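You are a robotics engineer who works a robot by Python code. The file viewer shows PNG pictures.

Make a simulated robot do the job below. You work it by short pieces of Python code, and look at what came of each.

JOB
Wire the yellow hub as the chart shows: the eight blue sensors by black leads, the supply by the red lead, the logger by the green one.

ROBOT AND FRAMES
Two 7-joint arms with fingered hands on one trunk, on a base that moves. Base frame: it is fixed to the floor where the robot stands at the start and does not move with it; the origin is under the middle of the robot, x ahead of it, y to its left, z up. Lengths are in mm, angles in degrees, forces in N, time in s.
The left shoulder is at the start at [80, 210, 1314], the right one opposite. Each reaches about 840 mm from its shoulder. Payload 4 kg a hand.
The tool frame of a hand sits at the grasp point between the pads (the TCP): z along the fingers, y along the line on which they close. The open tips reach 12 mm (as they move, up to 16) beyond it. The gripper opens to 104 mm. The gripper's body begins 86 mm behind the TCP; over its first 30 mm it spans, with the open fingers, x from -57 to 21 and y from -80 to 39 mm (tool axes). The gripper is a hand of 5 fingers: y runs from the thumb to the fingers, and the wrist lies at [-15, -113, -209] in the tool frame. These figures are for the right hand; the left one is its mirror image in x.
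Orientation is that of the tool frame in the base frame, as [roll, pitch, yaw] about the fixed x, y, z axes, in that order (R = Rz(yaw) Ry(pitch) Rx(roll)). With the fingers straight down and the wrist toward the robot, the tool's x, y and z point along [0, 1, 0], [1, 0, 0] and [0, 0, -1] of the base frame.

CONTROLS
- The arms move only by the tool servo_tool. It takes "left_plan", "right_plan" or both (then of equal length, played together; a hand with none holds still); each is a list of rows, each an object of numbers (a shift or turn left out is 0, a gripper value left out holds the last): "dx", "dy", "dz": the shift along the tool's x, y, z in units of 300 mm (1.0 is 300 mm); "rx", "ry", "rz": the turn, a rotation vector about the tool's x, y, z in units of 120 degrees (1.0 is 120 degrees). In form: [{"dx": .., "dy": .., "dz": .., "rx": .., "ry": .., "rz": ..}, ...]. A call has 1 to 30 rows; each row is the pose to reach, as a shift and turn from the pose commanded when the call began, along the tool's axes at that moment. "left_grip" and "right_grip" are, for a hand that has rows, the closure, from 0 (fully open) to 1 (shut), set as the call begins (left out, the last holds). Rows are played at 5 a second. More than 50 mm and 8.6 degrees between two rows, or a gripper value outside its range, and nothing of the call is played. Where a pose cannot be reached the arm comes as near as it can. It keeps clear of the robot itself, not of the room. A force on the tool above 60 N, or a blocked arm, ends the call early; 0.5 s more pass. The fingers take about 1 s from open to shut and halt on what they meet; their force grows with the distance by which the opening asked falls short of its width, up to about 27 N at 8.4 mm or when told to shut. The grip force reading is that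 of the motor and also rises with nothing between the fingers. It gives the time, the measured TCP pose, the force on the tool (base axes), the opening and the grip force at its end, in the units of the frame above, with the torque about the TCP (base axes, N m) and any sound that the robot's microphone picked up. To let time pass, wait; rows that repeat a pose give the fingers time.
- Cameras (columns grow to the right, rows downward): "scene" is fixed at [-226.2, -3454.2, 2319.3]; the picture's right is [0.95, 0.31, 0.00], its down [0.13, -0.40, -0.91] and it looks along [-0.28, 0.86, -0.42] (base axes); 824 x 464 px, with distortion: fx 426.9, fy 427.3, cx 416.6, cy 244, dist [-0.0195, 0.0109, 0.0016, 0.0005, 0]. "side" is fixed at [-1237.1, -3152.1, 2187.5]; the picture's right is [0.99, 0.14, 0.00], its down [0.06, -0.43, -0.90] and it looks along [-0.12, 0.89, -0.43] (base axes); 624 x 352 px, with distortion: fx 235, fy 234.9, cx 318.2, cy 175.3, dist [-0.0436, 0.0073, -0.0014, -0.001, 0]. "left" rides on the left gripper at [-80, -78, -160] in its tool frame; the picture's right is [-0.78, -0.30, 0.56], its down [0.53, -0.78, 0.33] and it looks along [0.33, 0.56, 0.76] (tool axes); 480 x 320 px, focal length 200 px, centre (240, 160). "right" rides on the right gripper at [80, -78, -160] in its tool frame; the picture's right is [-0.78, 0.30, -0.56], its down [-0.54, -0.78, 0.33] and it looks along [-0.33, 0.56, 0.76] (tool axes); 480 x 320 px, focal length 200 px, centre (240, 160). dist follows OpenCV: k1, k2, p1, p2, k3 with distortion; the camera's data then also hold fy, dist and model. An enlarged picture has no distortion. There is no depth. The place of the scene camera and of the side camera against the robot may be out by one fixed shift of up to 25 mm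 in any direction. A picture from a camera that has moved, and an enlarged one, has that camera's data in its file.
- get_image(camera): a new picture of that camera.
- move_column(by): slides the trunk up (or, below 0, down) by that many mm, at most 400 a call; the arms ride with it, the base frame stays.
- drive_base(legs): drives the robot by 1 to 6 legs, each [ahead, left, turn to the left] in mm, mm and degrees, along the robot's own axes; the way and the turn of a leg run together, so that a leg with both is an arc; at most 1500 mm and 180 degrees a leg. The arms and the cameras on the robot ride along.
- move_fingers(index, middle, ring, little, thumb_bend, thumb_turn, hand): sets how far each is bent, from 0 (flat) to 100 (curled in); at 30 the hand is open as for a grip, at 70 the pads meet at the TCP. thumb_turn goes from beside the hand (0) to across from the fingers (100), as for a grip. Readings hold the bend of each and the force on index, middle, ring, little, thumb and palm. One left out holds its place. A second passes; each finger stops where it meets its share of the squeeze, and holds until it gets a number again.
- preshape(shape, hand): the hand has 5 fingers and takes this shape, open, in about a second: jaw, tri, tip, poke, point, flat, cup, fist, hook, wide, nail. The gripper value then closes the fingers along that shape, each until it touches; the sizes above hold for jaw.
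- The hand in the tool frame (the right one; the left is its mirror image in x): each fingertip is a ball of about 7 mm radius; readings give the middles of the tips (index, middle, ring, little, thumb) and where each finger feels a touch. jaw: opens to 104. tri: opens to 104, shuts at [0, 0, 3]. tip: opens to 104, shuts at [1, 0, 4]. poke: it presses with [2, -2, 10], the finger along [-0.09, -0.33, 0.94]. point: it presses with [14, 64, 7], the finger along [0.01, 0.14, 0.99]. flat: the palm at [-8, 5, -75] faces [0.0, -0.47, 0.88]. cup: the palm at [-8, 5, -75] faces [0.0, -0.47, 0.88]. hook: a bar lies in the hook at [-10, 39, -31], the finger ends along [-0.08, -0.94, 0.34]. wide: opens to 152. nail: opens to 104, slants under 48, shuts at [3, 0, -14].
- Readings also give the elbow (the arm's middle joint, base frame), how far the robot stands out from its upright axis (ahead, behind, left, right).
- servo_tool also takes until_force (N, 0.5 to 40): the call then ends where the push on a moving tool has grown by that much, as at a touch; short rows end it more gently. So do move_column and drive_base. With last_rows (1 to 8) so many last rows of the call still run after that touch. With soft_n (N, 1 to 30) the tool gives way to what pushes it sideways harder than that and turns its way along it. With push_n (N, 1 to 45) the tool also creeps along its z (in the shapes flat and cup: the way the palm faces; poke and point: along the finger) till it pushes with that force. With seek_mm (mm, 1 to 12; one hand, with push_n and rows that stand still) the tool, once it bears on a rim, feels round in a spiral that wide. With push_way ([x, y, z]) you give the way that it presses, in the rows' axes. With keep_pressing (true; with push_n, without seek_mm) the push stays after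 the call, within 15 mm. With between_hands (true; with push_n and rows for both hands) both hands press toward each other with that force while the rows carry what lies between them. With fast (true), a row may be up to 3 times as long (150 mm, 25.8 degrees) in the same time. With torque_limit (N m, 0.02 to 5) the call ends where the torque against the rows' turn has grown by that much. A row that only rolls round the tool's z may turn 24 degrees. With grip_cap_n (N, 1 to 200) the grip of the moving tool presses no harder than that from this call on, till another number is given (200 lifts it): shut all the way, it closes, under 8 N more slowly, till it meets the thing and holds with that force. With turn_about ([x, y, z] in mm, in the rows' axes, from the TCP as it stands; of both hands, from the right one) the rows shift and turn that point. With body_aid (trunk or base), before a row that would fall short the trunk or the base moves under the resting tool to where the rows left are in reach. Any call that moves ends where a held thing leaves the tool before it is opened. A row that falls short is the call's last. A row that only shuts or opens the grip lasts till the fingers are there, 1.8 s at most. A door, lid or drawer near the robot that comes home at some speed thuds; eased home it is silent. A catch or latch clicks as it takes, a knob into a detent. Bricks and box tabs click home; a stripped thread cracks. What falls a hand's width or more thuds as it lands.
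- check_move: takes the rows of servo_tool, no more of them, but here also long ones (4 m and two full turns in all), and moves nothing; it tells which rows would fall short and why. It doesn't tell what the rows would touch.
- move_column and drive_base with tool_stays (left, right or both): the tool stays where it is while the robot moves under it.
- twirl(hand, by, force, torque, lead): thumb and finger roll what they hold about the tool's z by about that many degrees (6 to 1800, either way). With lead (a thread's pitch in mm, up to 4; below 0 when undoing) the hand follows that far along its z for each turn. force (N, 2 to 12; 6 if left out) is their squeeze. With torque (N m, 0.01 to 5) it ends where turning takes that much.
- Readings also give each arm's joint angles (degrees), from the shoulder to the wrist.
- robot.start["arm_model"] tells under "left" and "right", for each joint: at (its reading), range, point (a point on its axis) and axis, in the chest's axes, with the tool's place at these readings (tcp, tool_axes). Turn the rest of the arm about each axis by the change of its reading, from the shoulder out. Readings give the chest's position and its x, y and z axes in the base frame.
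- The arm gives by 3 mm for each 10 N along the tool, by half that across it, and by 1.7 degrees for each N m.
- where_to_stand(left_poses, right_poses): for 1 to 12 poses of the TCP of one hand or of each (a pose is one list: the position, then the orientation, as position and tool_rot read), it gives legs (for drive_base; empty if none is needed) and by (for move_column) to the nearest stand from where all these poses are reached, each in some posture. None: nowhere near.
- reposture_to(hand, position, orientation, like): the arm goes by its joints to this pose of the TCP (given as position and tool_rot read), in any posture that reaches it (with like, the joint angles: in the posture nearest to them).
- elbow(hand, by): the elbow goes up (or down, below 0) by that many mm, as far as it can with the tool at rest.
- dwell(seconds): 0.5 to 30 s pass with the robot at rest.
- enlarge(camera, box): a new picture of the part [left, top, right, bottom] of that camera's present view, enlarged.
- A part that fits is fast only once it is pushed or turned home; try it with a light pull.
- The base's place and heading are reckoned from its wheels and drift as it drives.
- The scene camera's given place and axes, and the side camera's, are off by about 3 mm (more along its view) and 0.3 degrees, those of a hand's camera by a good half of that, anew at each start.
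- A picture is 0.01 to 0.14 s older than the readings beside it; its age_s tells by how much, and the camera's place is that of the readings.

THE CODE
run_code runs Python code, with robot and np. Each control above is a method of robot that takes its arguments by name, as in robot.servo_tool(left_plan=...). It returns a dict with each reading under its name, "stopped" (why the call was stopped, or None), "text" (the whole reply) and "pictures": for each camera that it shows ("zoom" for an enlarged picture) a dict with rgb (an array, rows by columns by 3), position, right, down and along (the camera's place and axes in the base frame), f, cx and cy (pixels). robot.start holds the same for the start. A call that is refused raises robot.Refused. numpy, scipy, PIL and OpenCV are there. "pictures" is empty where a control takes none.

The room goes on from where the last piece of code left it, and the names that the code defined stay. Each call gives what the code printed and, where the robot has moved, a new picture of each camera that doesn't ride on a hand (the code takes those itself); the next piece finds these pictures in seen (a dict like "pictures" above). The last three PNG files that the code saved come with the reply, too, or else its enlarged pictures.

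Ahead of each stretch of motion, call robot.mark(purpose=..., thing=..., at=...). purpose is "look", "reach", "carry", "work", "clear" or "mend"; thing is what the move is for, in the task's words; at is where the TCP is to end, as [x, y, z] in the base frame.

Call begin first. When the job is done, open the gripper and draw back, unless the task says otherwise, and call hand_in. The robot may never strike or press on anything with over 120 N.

Request:
begin()

```text
The code runs in /workdir/runs/start0.
time_s: 0.0
left_position: [427.6, -10.8, 1351.1]
left_tool_rot: [-180.0, 0.0, 90.1]
left_ft_force: [-0.3, 0.8, 0.3]
left_wrist_torque: [0.0, 0.03, -0.02]
left_width: 103.6
left_grasp_force: 0.1
left_shape: jaw
left_bend: [30.0, 30.0, 30.0, 30.0, 30.0, 97.0]
left_finger forces: [0.1, 0.1, 0.1, 0.0, 0.0, 0.0]
left_fingertips: [[-5.8, 58.0, 3.5], [10.8, 59.4, 4.3], [27.4, 60.3, -0.3], [43.0, 56.5, -19.6], [-0.1, -59.3, 2.1]]
left_joint angles: [9.1, 113.7, -58.4, 90.2, 75.8, -115.4, 75.6]
left_elbow: [351.0, 268.8, 1425.3]
right_position: [418.7, -420.1, 1309.5]
right_tool_rot: [-179.9, -0.1, 90.0]
right_ft_force: [0.1, -0.2, 0.0]
right_wrist_torque: [0.02, 0.01, 0.02]
right_width: 103.6
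right_grasp_force: 0.0
right_shape: jaw
right_bend: [30.0, 30.0, 30.0, 30.0, 30.0, 97.0]
right_finger forces: [0.0, 0.1, 0.1, 0.0, 0.1, 0.0]
right_fingertips: [[6.2, 57.8, 3.4], [-11.0, 59.2, 4.4], [-27.4, 59.1, 0.6], [-43.3, 56.5, -18.7], [0.2, -58.3, 2.3]]
right_joint angles: [70.5, 82.1, -28.5, 94.9, 72.4, -115.1, 8.0]
right_elbow: [169.0, -491.3, 1256.9]
trunk travel left (down, up): [-689.0, 151.0]
robot x, y, heading: [-3.4, -1.5, -0.0]
stands out: [504.0, 270.0, 335.0, 556.0]
chest position: [3.1, -1.5, 1312.2]
chest axes: [[1.0, 0.0, -0.0024], [0.0, 1.0, 0.0013], [0.0024, -0.0013, 1.0]]
at 0 s; pictures: scene, side
```

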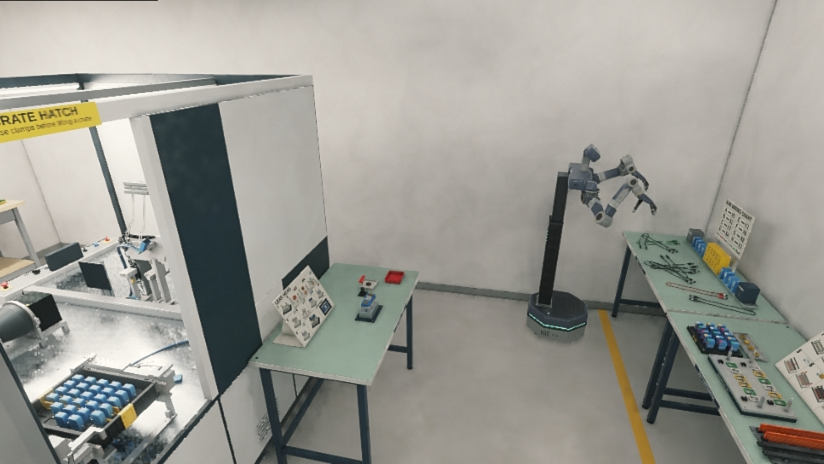

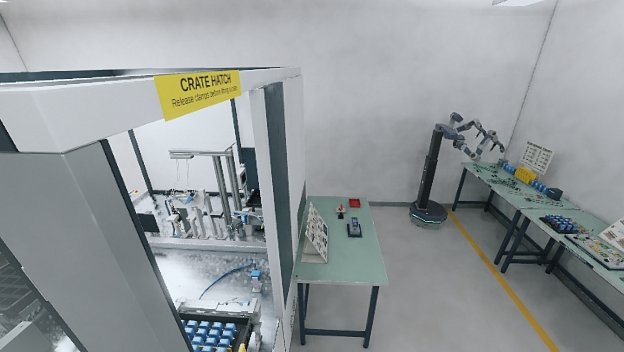

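```python
import numpy as np, cv2
from PIL import Image
def save(p,name,scale=1):
    im=Image.fromarray(p['rgb'] if isinstance(p,dict) else p)
    if scale!=1: im=im.resize((int(im.width*scale),int(im.height*scale)),Image.LANCZOS)
    im.save(name)
r=robot.enlarge(camera='scene',box=[620,185,790,330])
print(r['text']); 
z=r['pictures']['zoom']; print(z['rgb'].shape,{k:v for k,v in z.items() if k!='rgb'})
save(z,'z.png')
L=robot.get_image(camera='left'); print(L['text'])
R=robot.get_image(camera='right'); print(R['text'])
save(L['pictures']['left'],'l.png',2); save(R['pictures']['right'],'r.png',2)
print(robot.start.keys())
print(robot.start['arm_model'])
```

```text
3.15 times; it has an f, cx and cy of its own
(460, 824, 3) {'position': array([ -226.2, -3454.2,  2319.3]), 'right': array([0.9523, 0.3051, 0.    ]), 'down': array([ 0.128 , -0.3994, -0.9078]), 'along': array([-0.2769,  0.8645, -0.4194]), 'f': 1344.0, 'cx': -501.6, 'cy': 188.8, 'age_s': 0.027}
taken
taken
dict_keys(['stopped', 'text', 'time_s', 'left_position', 'left_tool_rot', 'left_ft_force', 'left_wrist_torque', 'left_width', 'left_grasp_force', 'left_shape', 'left_bend', 'left_finger forces', 'left_fingertips', 'left_joint angles', 'left_elbow', 'right_position', 'right_tool_rot', 'right_ft_force', 'right_wrist_torque', 'right_width', 'right_grasp_force', 'right_shape', 'right_bend', 'right_finger forces', 'right_fingertips', 'right_joint angles', 'right_elbow', 'trunk travel left (down, up)', 'robot x, y, heading', 'stands out', 'chest position', 'chest axes', 'pictures', 'arm_model'])
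{'left': {'at': [9.06, 113.72, -58.42, 90.2, 75.79, -115.38, 75.58], 'range': [[-107.0, 107.0], [-66.0, 124.0], [-147.0, 147.0], [2.0, 147.0], [-164.0, 164.0], [-115.0, 115.0], [-172.0, 172.0]], 'point': [[76.7, 211.8, 70.0], [76.8, 211.7, 0.0], [158.1, 224.7, 36.4], [349.3, 272.6, 111.7], [323.7, 185.8, 149.5], [307.8, 7.4, 247.2], [350.0, 7.4, 191.5]], 'axis': [[-0.0024, 0.0013, 1.0], [0.1574, -0.9875, 0.0016], [-0.9031, -0.1447, -0.4042], [0.4227, -0.4642, -0.7783], [0.0783, 0.8743, -0.479], [-0.7715, -0.2512, -0.5846], [-0.604, 0.0004, 0.7969]], 'slides': [False, False, False, False, False, False, False], 'tcp': [421.8, -7.7, 38.4], 'tool_axes': [[-0.0016, 1.0, -0.0016], [1.0, 0.0016, 0.0028], [0.0028, -0.0016, -1.0]]}, 'right': {'at': [70.47, 82.08, -28.53, 94.93, 72.37, -115.06, 7.96], 'range': [[-107.0, 107.0], [-66.0, 124.0], [-147.0, 147.0], [2.0, 147.0], [-164.0, 164.0], [-115.0, 115.0], [-172.0, 172.0]], 'point': [[76.7, -208.2, 70.6], [76.8, -208.3, 0.6], [106.7, -292.3, -11.7], [166.5, -489.3, -57.6], [203.1, -458.6, 28.1], [296.5, -432.7, 207.5], [338.9, -432.8, 151.8]], 'axis': [[0.0024, -0.0013, -1.0], [-0.9424, -0.3344, -0.0018], [0.3315, -0.9336, -0.1358], [-0.8071, -0.3552, 0.4716], [0.4582, 0.1269, 0.8797], [0.1104, -0.9902, 0.0853], [0.6049, -0.0012, -0.7963]], 'slides': [False, False, False, False, False, False, False], 'tcp': [410.8, -418.1, -1.3], 'tool_axes': [[-0.0001, 1.0, -0.0016], [1.0, 0.0001, 0.0038], [0.0038, -0.0016, -1.0]]}}
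at 0 s; pictures: z.png, l.png, r.png
```

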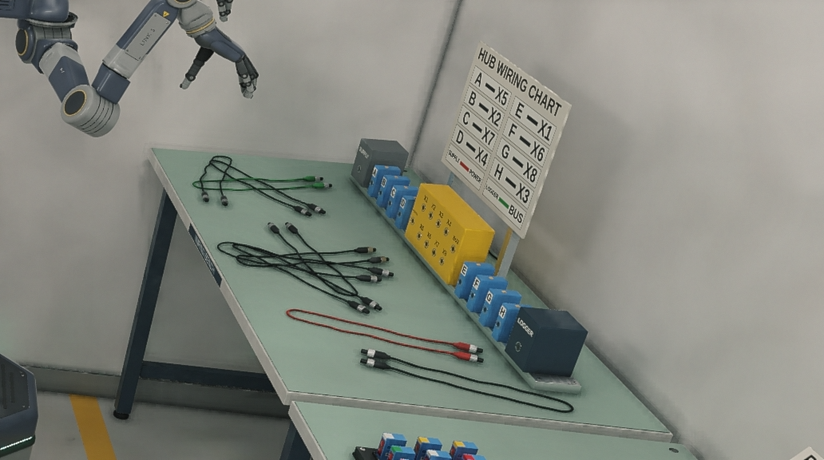

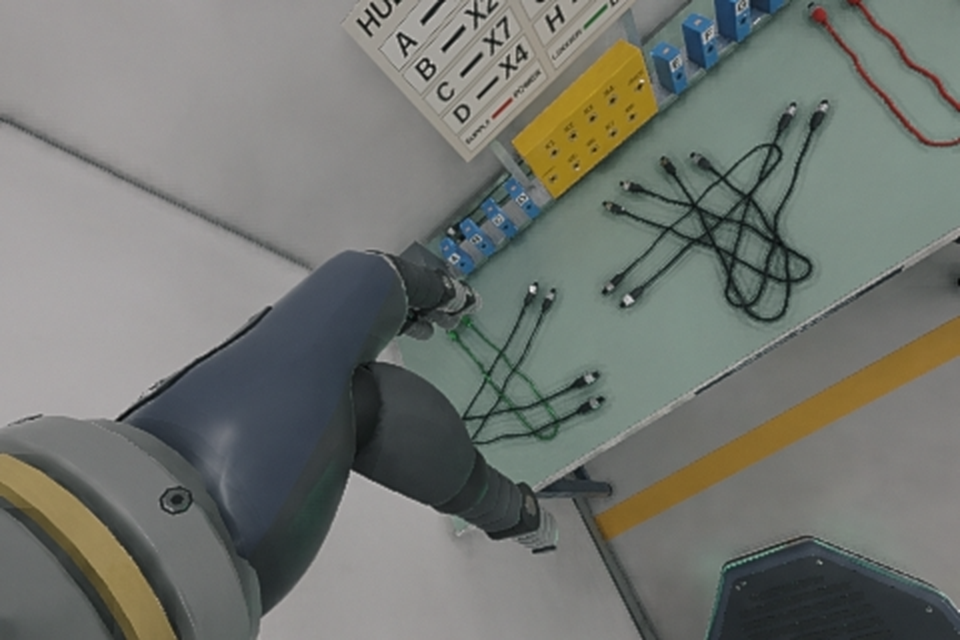

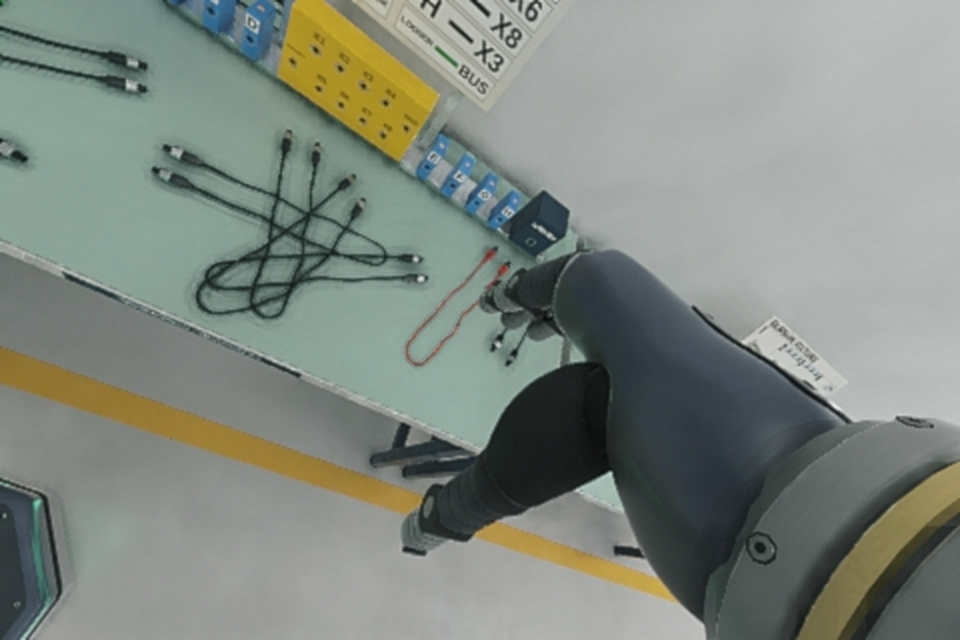

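```python
def zoom(cam,box,name=None,scale=1):
    r=robot.enlarge(camera=cam,box=[int(b) for b in box]); z=r['pictures']['zoom']
    if name: save(z,name,scale)
    return z
z1=zoom('scene',[700,190,780,260],'z1.png',1.5)
z2=zoom('scene',[630,222,710,282],'z2.png',1.5)
z3=zoom('scene',[655,265,775,325],'z3.png',1.5)
for z in (z1,z2,z3): print(z['rgb'].shape,z['f'])
```

```text
(460, 824, 3) 2779.2
(460, 824, 3) 3253.0
(460, 824, 3) 2895.6
at 0 s; pictures: z1.png, z2.png, z3.png
```

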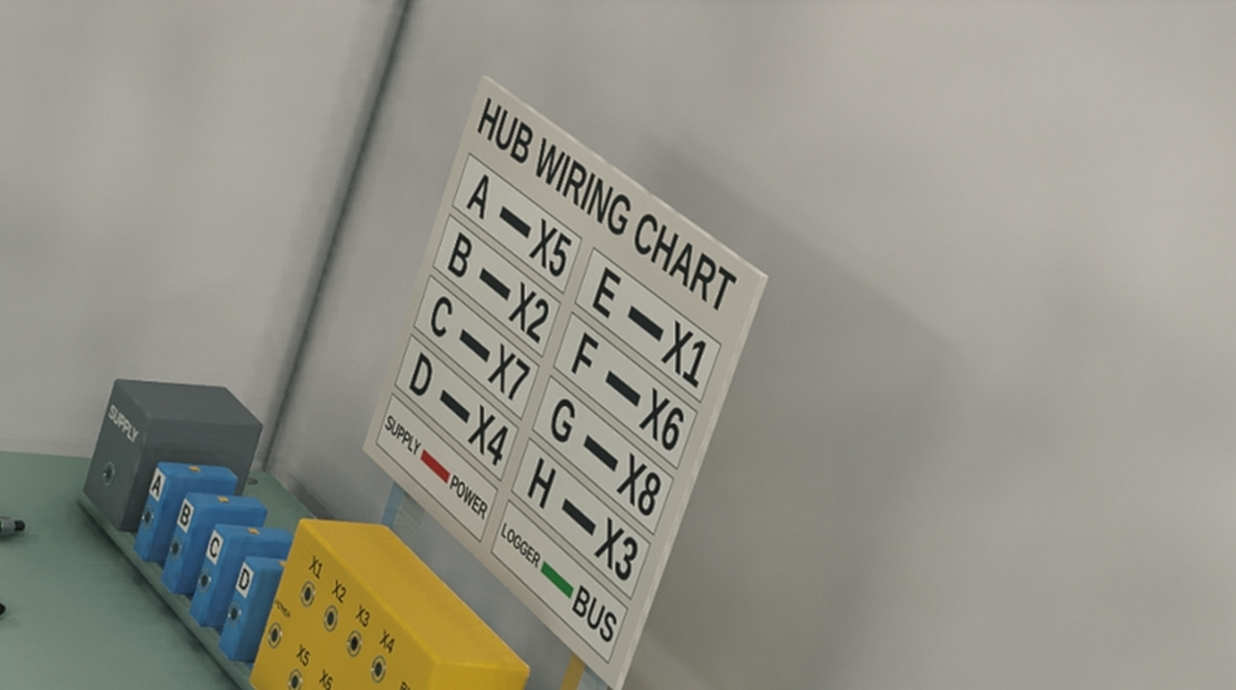

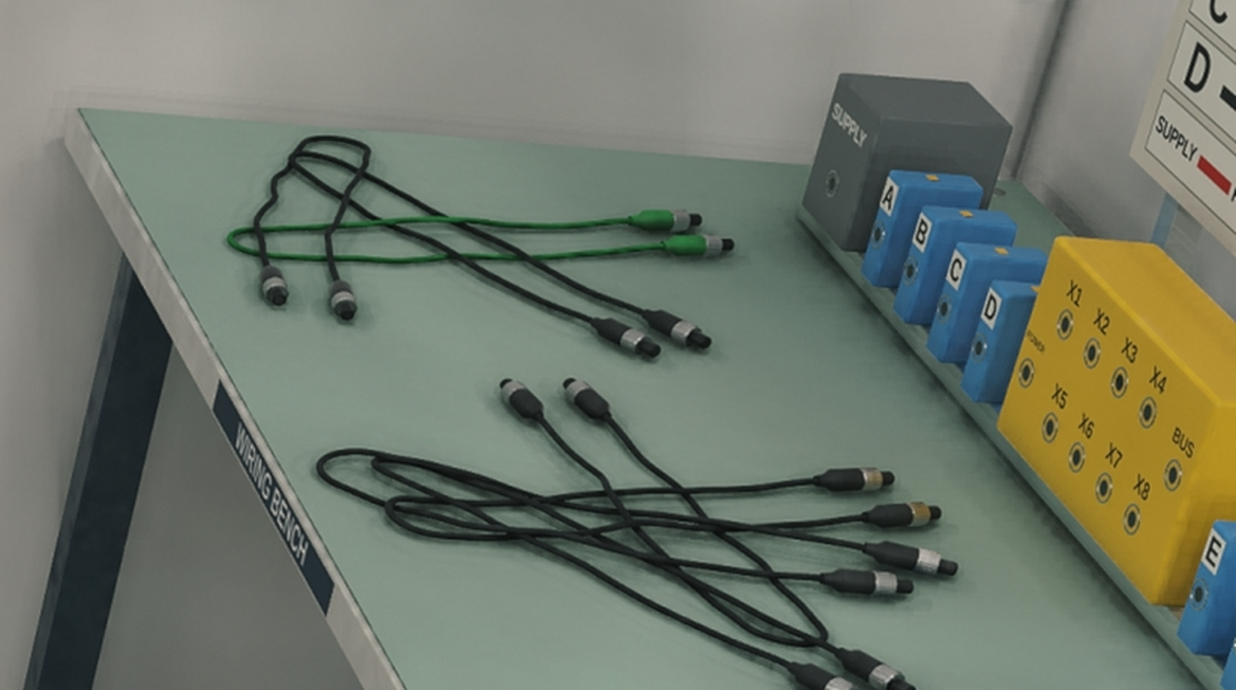

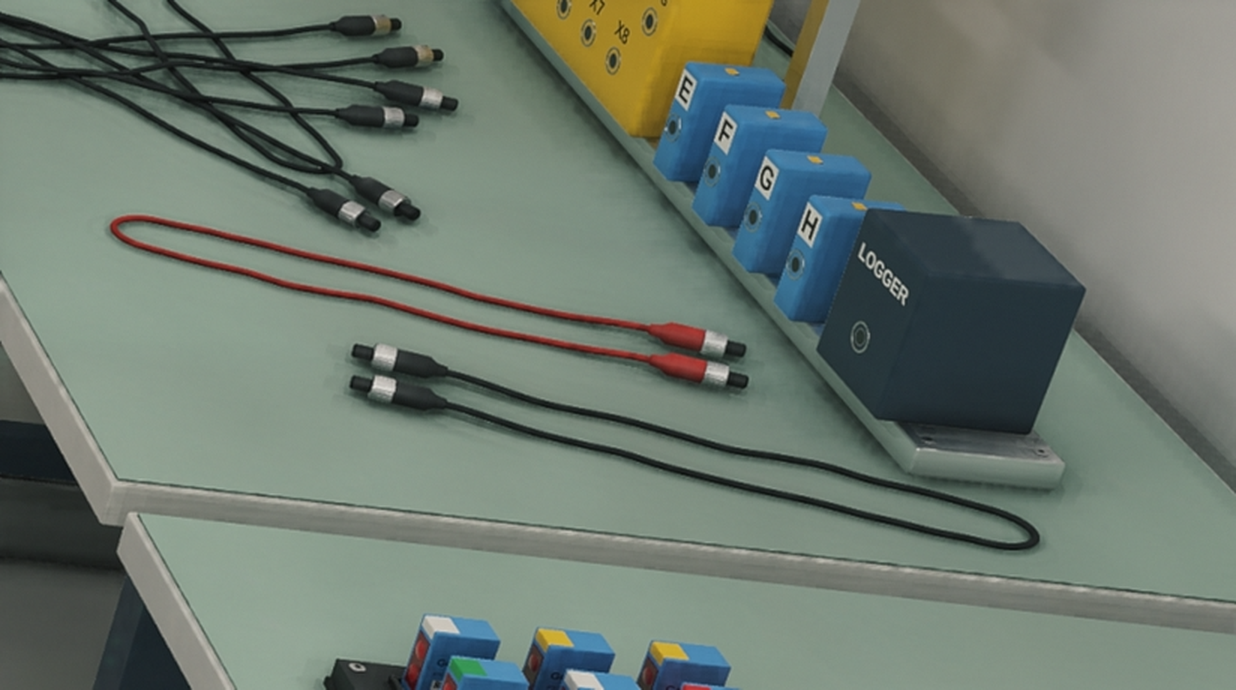

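```python
a=zoom('left',[200,60,300,150],'z1.png',1.5)
b=zoom('left',[290,40,420,170],'z2.png',1.5)
c=zoom('left',[215,130,315,230],'z3.png',1.5)
for z in (a,b,c): print(z['rgb'].shape,z['f'])
```

```text
(320, 480, 3) 713.0
(320, 480, 3) 493.6
(320, 480, 3) 641.7
at 0 s; pictures: z1.png, z2.png, z3.png
```

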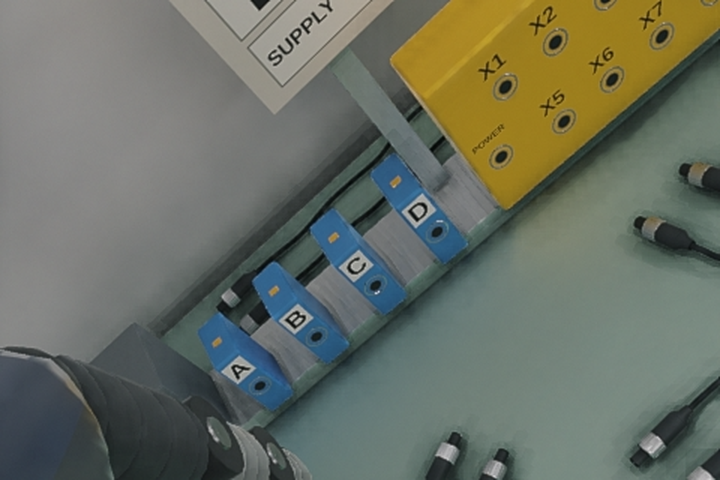

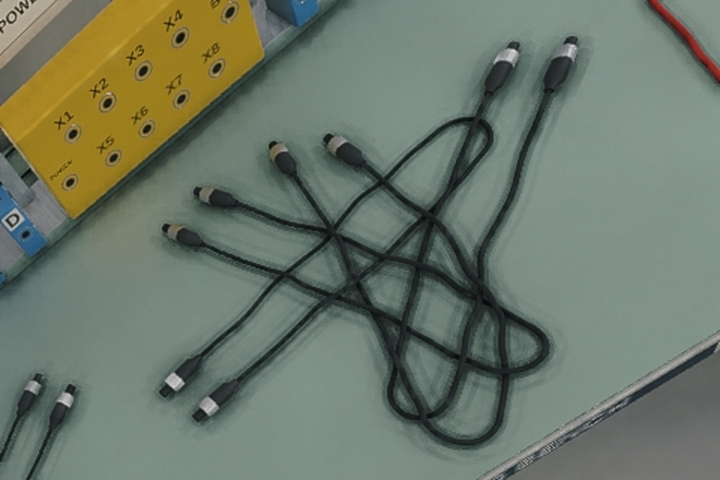

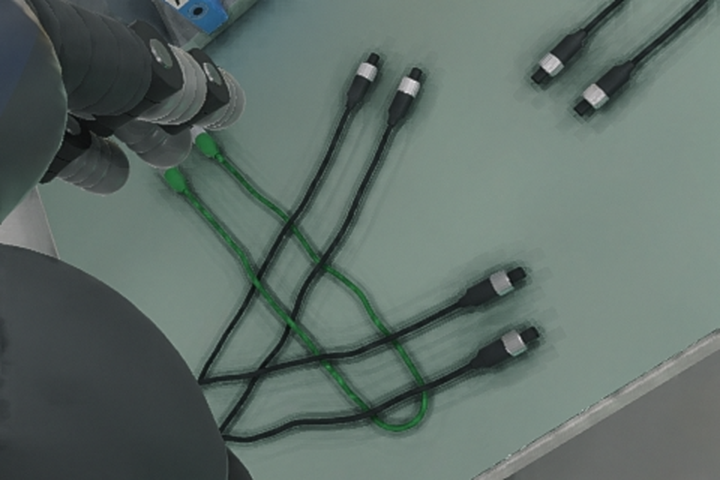

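```python
def proj(c,P):
    P=np.asarray(P,float); d=P-c['position']
    x=d@c['right']; y=d@c['down']; z=d@c['along']
    return np.stack([c['cx']+c['f']*x/z, c['cy']+c['f']*y/z],-1)
def ray(c,u,v):
    d=np.array(c['along'])+np.array(c['right'])*(u-c['cx'])/c['f']+np.array(c['down'])*(v-c['cy'])/c['f']
    return np.array(c['position'],float), d/np.linalg.norm(d)
def onz(c,u,v,z):
    o,d=ray(c,u,v); return o+d*(z-o[2])/d[2]
def onx(c,u,v,x):
    o,d=ray(c,u,v); return o+d*(x-o[0])/d[0]
def tri(obs):
    A=np.zeros((3,3)); b=np.zeros(3); rs=[]
    for c,u,v in obs:
        o,d=ray(c,u,v); M=np.eye(3)-np.outer(d,d); A+=M; b+=M@o; rs.append((o,M))
    P=np.linalg.solve(A,b)
    return P,[round(float(np.linalg.norm(M@(P-o))),1) for o,M in rs]
hl=zoom('left',[250,25,340,95],'z1.png',2)
hr=zoom('right',[135,5,225,80],'z2.png',2)
hs=zoom('scene',[690,235,750,280],'z3.png',1.5)
for z in (hl,hr,hs): print({k:v for k,v in z.items() if k!='rgb'})
```

```text
{'position': array([ 351.9,  -90.8, 1511.6]), 'right': array([-0.2958, -0.7766, -0.5563]), 'down': array([-0.778 ,  0.5337, -0.3313]), 'along': array([ 0.5542,  0.3349, -0.762 ]), 'f': 916.7, 'cx': -11.4, 'cy': 617.1, 'age_s': 0.019}
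{'position': array([ 339.4, -343.1, 1468.8]), 'right': array([ 0.2973, -0.7764,  0.5555]), 'down': array([-0.7768, -0.535 , -0.332 ]), 'along': array([ 0.5551, -0.3329, -0.7623]), 'f': 855.6, 'cx': 496.0, 'cy': 661.3, 'age_s': 0.051}
{'position': array([ -226.2, -3454.2,  2319.3]), 'right': array([0.9523, 0.3051, 0.    ]), 'down': array([ 0.128 , -0.3994, -0.9078]), 'along': array([-0.2769,  0.8645, -0.4194]), 'f': 4329.0, 'cx': -2683.1, 'cy': 96.4, 'age_s': 0.027}
at 0 s; pictures: z1.png, z2.png, z3.png
```

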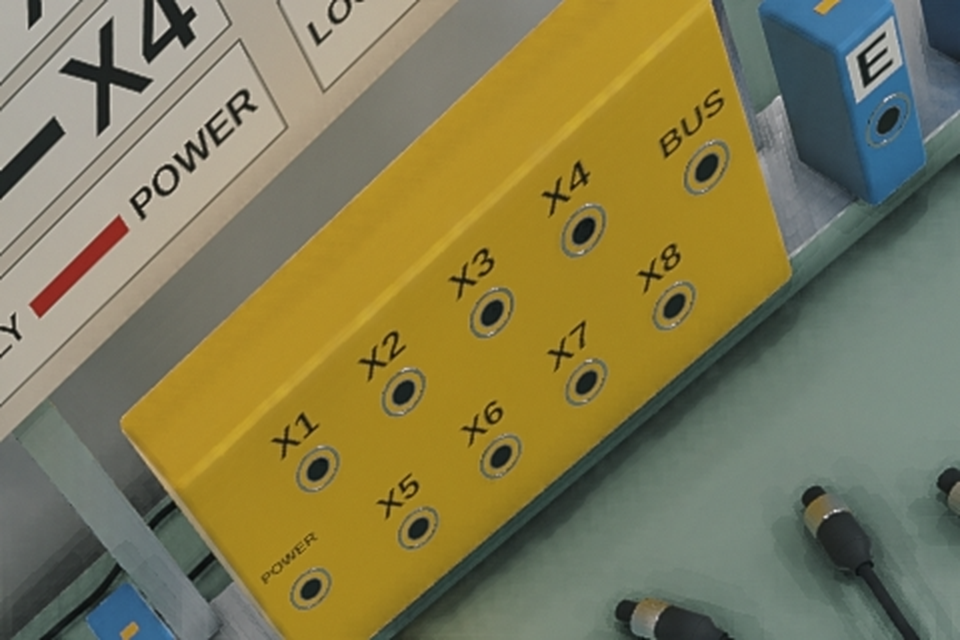

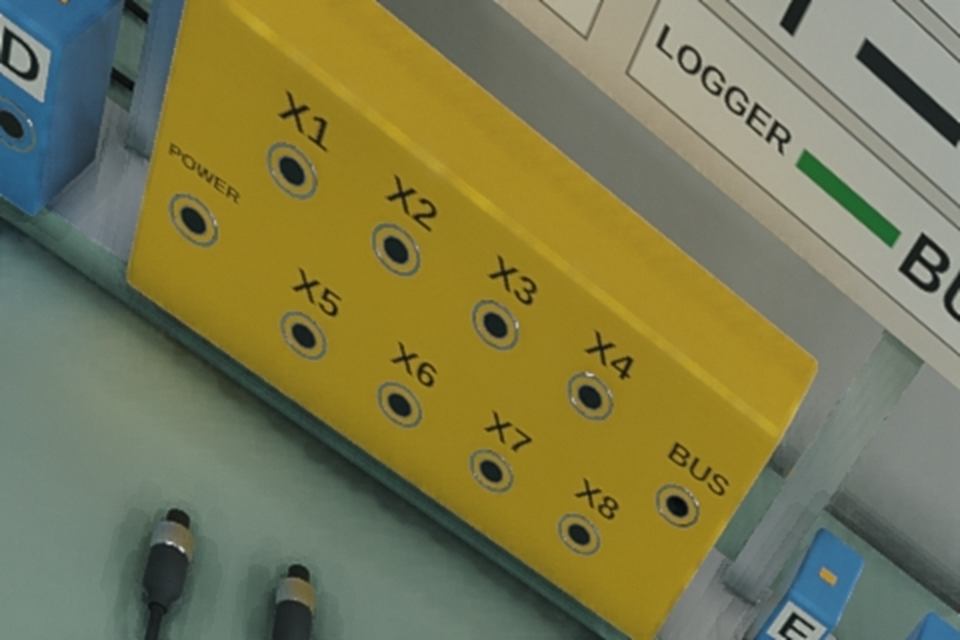

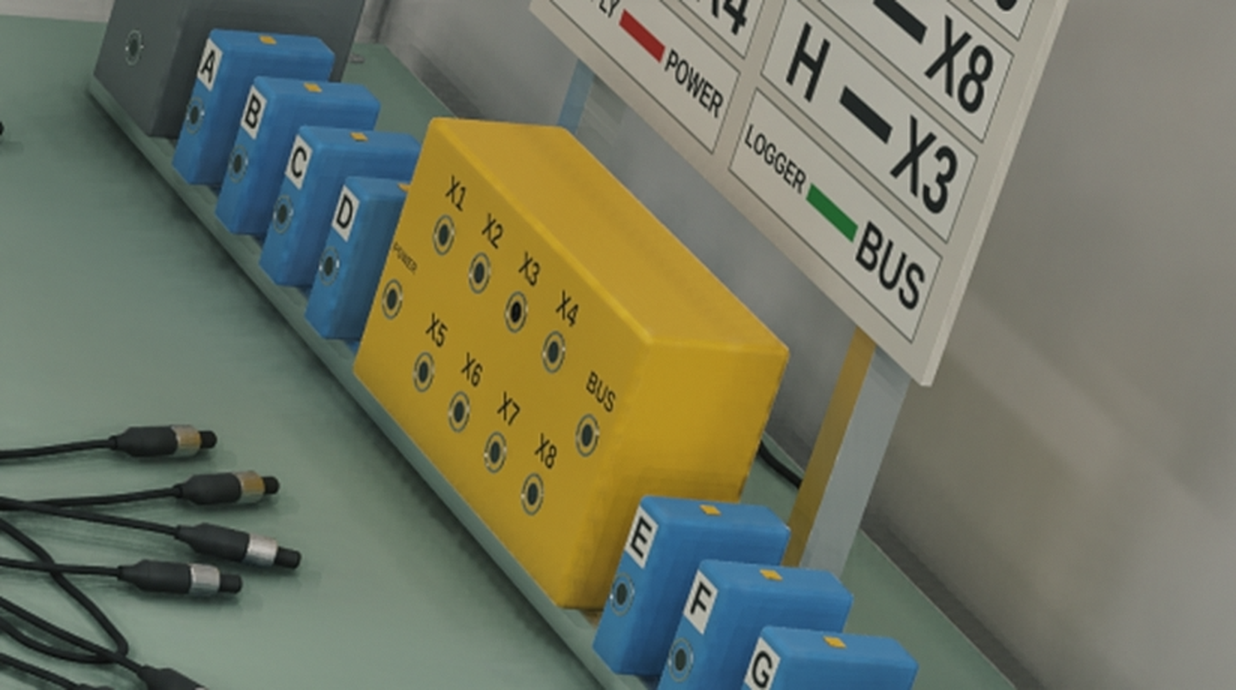

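```python
def darkc(z,u,v,rad=8):
    im=z['rgb'].astype(float).sum(2)
    for it in range(3):
        u0,v0=int(round(u)),int(round(v))
        sub=im[v0-rad:v0+rad+1,u0-rad:u0+rad+1]
        lo=np.percentile(sub,3); hi=np.percentile(sub,70)
        w=np.clip(((lo+hi)/2-sub)/(hi-lo)*4+0.5,0,1)
        n,lab=cv2.connectedComponents((w>0.02).astype(np.uint8))
        k=lab[rad,rad]
        if k==0: break
        w=w*(lab==k)
        yy,xx=np.mgrid[-rad:rad+1,-rad:rad+1]
        u=u0+(w*xx).sum()/w.sum(); v=v0+(w*yy).sum()/w.sum()
    return u,v
pl=dict(X1=(318,468),X2=(404,392),X3=(492,312),X4=(584,230),X5=(418,528),X6=(500,456),X7=(586,381),X8=(674,305),POWER=(311,588),BUS=(707,168))
pr=dict(X1=(292,171),X2=(396,249),X3=(496,324),X4=(590,396),X5=(303,335),X6=(400,404),X7=(491,471),X8=(579,535),POWER=(194,220),BUS=(678,507))
ps=dict(X1=(443,235),X2=(479,272),X3=(516,312),X4=(553,352),X5=(423,372),X6=(458,411),X7=(495,452),X8=(533,494),POWER=(392,298),BUS=(587,435))
S0={}
for k in pl:
    a=darkc(hl,pl[k][0]/2,pl[k][1]/2); b=darkc(hr,pr[k][0]/2,pr[k][1]/2); c=darkc(hs,ps[k][0]/1.5,ps[k][1]/1.5,7)
    P,e=tri([(hl,*a),(hr,*b)]); P3,e3=tri([(hl,*a),(hr,*b),(hs,*c)])
    S0[k]=P
    print(k,P.round(1),e,P3.round(1),e3,(proj(hs,P)-c).round(1))
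```

```text
X1 [ 973.  -114.7  962.6] [1.1, 1.1] [ 962.1 -116.2  970.9] [2.7, 2.2, 1.5] [16.  11.4]
X2 [ 976.6 -157.8  962.6] [1.2, 1.2] [ 966.1 -158.6  970.7] [2.6, 2.2, 1.4] [15.8 11.6]
X3 [ 980.3 -201.   962.7] [1.2, 1.2] [ 970.1 -201.1  970.5] [2.6, 2.1, 1.2] [15.6 11.8]
X4 [ 984.2 -244.1  962.4] [1.3, 1.3] [ 974.  -243.5  970.3] [2.6, 2.2, 1.1] [15.8 12.6]
X5 [ 974.4 -136.1  899.4] [1.2, 1.2] [ 964.4 -137.2  907.7] [2.8, 2.0, 1.7] [15.1 11.1]
X6 [ 977.7 -179.2  899.9] [1.2, 1.2] [ 968.4 -179.7  907.5] [2.6, 1.8, 1.5] [14.4 10.8]
X7 [ 981.5 -222.4  899.8] [1.3, 1.3] [ 972.3 -222.2  907.4] [2.6, 1.9, 1.4] [14.4 11.3]
X8 [ 985.1 -265.4  899.9] [1.3, 1.3] [ 976.3 -264.7  907.2] [2.5, 1.8, 1.2] [13.9 11.4]
POWER [970.1 -85.9 914.6] [1.1, 1.1] [959.6 -87.8 923. ] [2.8, 2.0, 1.9] [15.5 10.8]
BUS [ 988.2 -294.4  944.6] [1.3, 1.3] [ 978.8 -293.2  952.1] [2.4, 2.1, 0.9] [14.8 12.6]
at 0 s; pictures: none, as the robot has not moved
```

```python
al=zoom('left',[205,80,285,140],'z1.png',2)
ar=zoom('right',[70,0,150,53],'z2.png',2)
as_=zoom('scene',[678,222,722,258],'z3.png',1.5)
```

```text
at 0 s; pictures: z1.png, z2.png, z3.png
```

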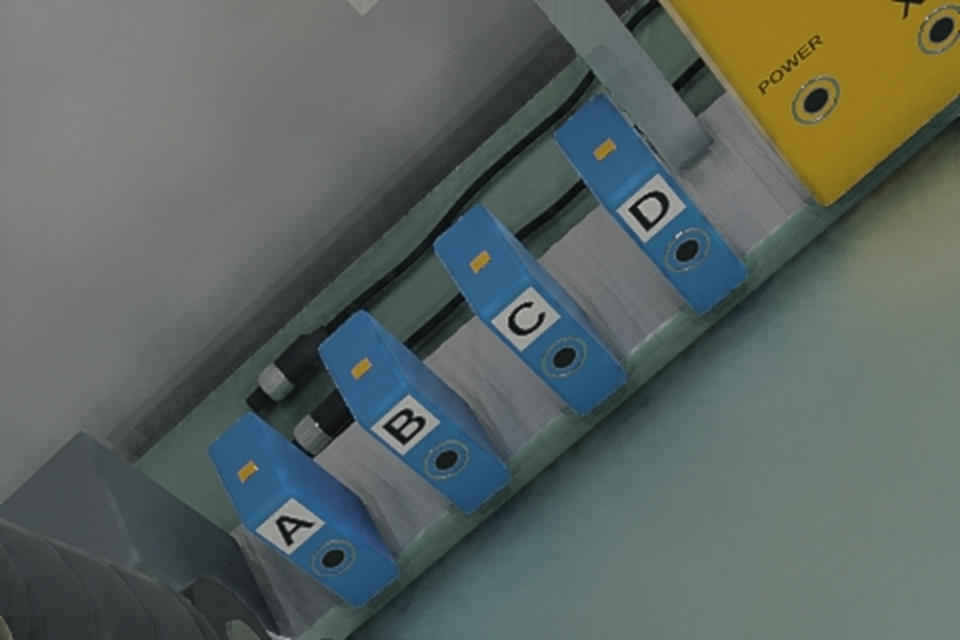

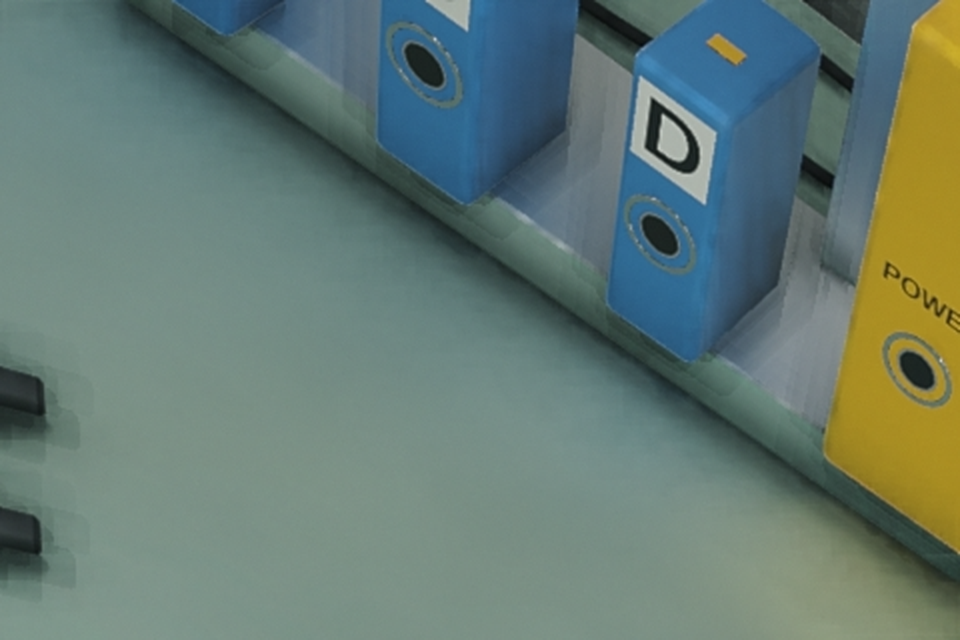

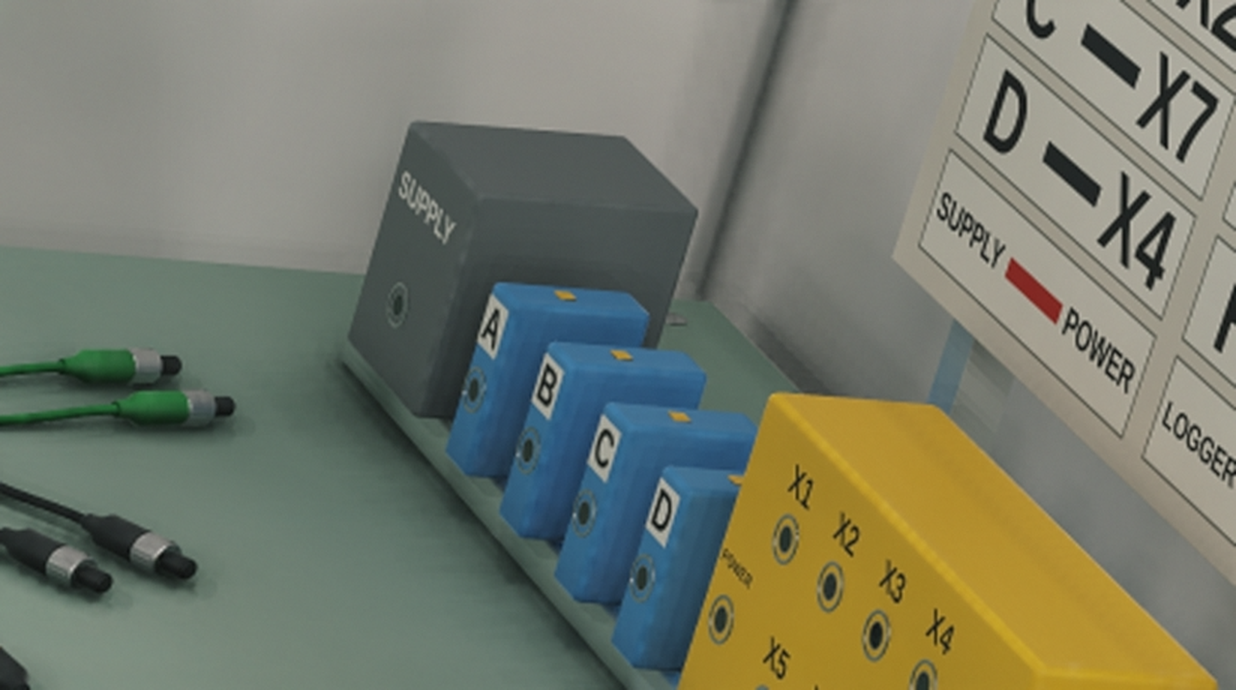

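```python
el=zoom('left',[320,0,400,53],'z1.png',2)
er=zoom('right',[200,62,295,135],'z2.png',2)
es=zoom('scene',[715,262,765,308],'z3.png',1.5)
```

```text
at 0 s; pictures: z1.png, z2.png, z3.png
```

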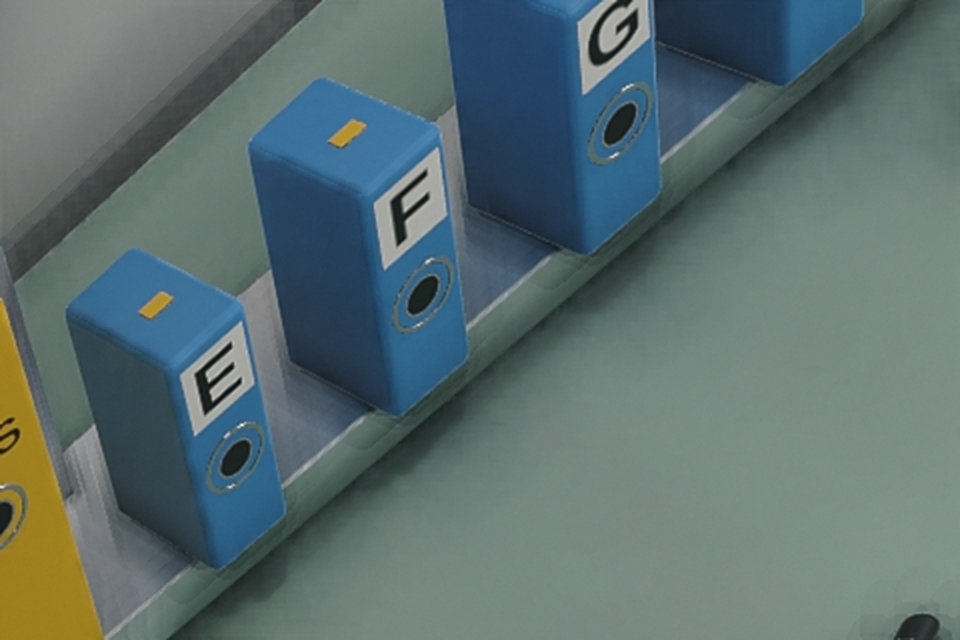

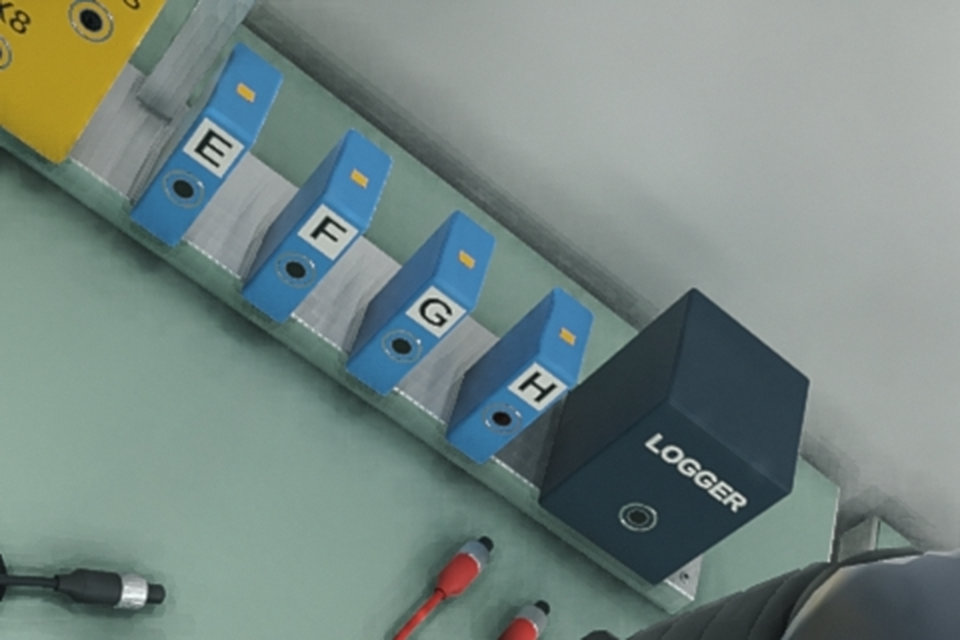

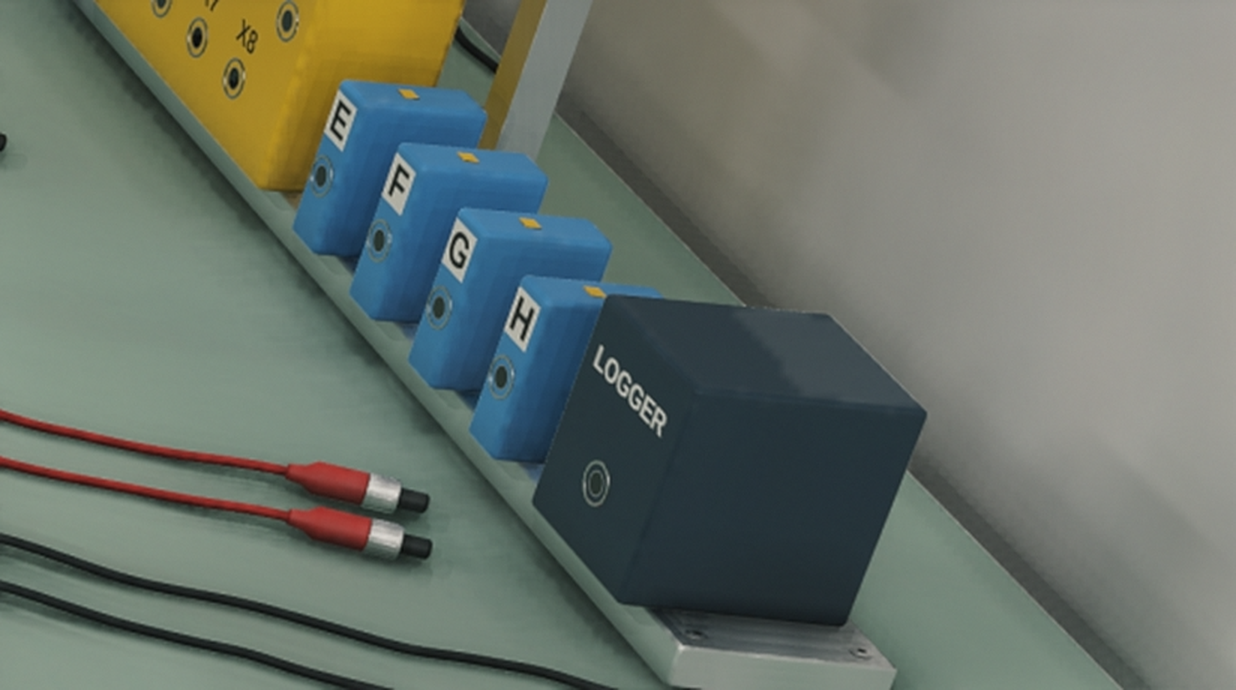

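```python
OBS=[]  # (name, camname, cam, u, v)
for k in pl:
    OBS.append((k,'left',hl,*darkc(hl,pl[k][0]/2,pl[k][1]/2)))
    OBS.append((k,'right',hr,*darkc(hr,pr[k][0]/2,pr[k][1]/2)))
    OBS.append((k,'scene',hs,*darkc(hs,ps[k][0]/1.5,ps[k][1]/1.5,7)))
for k,p in dict(A=(333,558),B=(446,460),C=(564,357),D=(687,249)).items(): OBS.append((k,'left',al,*darkc(al,p[0]/2,p[1]/2,9)))
for k,p in dict(C=(425,65),D=(660,235)).items(): OBS.append((k,'right',ar,*darkc(ar,p[0]/2,p[1]/2,15)))
for k,p in dict(SUPPLY=(397,304),A=(473,389),B=(528,450),C=(584,513),D=(642,577)).items(): OBS.append((k,'scene',as_,p[0]/1.5-0.17,p[1]/1.5-0.17))
for k,p in dict(E=(235,457),F=(423,294),G=(620,124)).items(): OBS.append((k,'left',el,*darkc(el,p[0]/2,p[1]/2,14)))
for k,p in dict(E=(184,188),F=(296,269),G=(401,345),H=(503,418)).items(): OBS.append((k,'right',er,*darkc(er,p[0]/2,p[1]/2,8)))
OBS.append(('LOGGER','right',er,638/2-.25,517/2-.25))
for k,p in dict(E=(321,176),F=(379,241),G=(439,308),H=(501,377),LOGGER=(596,483)).items(): OBS.append((k,'scene',es,p[0]/1.5-.17,p[1]/1.5-.17))
from scipy.spatial.transform import Rotation as Rot
from scipy.optimize import least_squares
def adj(c,e):
    # e: rotvec(deg, camera axes), shift (mm, camera axes)
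    M=np.array([c['right'],c['down'],c['along']]).T
    M2=M@Rot.from_rotvec(np.radians(e[:3])).as_matrix()
    d=dict(c); d['right'],d['down'],d['along']=M2.T; d['position']=np.array(c['position'])+M@e[3:6]
    return d
names=['SUPPLY','A','B','C','D','POWER','X1','X2','X3','X4','X5','X6','X7','X8','BUS','E','F','G','H','LOGGER']
def unpack(x):
    E={'left':x[0:6],'right':x[6:12],'scene':x[12:18]}
    P={n:x[18+3*i:21+3*i] for i,n in enumerate(names)}
    return E,P,x[78:80]
def res(x):
    E,P,pl_=unpack(x); r=[]
    for k,cn,c,u,v in OBS:
        c2=adj(c,E[cn]); dist=np.linalg.norm(P[k]-c2['position'])
        r+=list((proj(c2,P[k])-[u,v])*dist/c['f']/(0.5 if cn=='scene' else 0.25))
    for cn in ('left','right'): r+=list(E[cn][:3]/0.12)+list(E[cn][3:]/1.3)
    r+=list(E['scene'][:3]/0.25)+list(E['scene'][3:]/12)
    for n in names:
        s=0.3 if n in pl else 3
        r.append((P[n][0]-pl_[0]-pl_[1]*(P[n][1]+190))/s)
    for grp in (['X1','X2','X3','X4'],['X5','X6','X7','X8'],list('ABCDEFGH')):
        m=np.mean([P[n][2] for n in grp]); r+=[(P[n][2]-m)/0.3 for n in grp]
    return np.array(r)
x0=np.zeros(80); x0[78:]=[978,-0.085]
ys=dict(SUPPLY=250,A=170,B=110,C=50,D=-10,E=-370,F=-430,G=-490,H=-550,LOGGER=-630)
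for i,n in enumerate(names): x0[18+3*i:21+3*i]=S0[n] if n in S0 else [978-0.085*(ys[n]+190),ys[n],900]
sol=least_squares(res,x0); E0,SP,pl_=unpack(sol.x)
print(sol.cost,{k:v.round(2) for k,v in E0.items()},pl_,np.degrees(np.arctan(pl_[1])))
for n in names: print(n,SP[n].round(1), round(SP[n][0]-pl_[0]-pl_[1]*(SP[n][1]+190),1))
t1=zoom('scene',[615,190,795,330],'z1.png',1.5)
t2=zoom('left',[160,0,340,120],'z2.png',2)
t3=zoom('right',[150,0,330,120],'z3.png',2)
```

```text
6.157959013076146 {'left': array([-0.03, -0.01, -0.01,  0.57,  0.25,  0.11]), 'right': array([ 0.07,  0.1 , -0.07,  0.17, -0.61, -0.31]), 'scene': array([ 0.15,  0.21,  0.3 , -5.01,  4.06,  0.83])} [ 9.78490850e+02 -8.70763957e-02] -4.9765573876246725
SUPPLY [939.2 261.2 900.4] -0.0
A [946.8 169.9 900.7] -0.4
B [952.3 107.9 900.6] -0.2
C [957.7  46.  900.6] -0.2
D [963.1 -16.1 900.7] -0.3
POWER [969.4 -85.9 915.5] -0.0
X1 [ 972.  -114.7  963.8] 0.1
X2 [ 975.7 -157.7  963.8] 0.0
X3 [ 979.5 -200.8  963.8] 0.0
X4 [ 983.2 -243.8  963.8] 0.0
X5 [ 973.8 -136.1  900.5] -0.0
X6 [ 977.5 -179.1  900.5] -0.0
X7 [ 981.2 -222.2  900.6] -0.1
X8 [ 985.  -265.3  900.6] -0.0
BUS [ 987.6 -294.1  945.8] 0.0
E [ 993.6 -364.1  900.6] -0.1
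F [ 999.1 -426.2  900.6] 0.1
G [1004.6 -488.2  900.6] 0.1
H [1009.9 -550.2  900.7] 0.0
LOGGER [1017.5 -640.5  901. ] -0.2
at 0 s; pictures: z1.png, z2.png, z3.png
```

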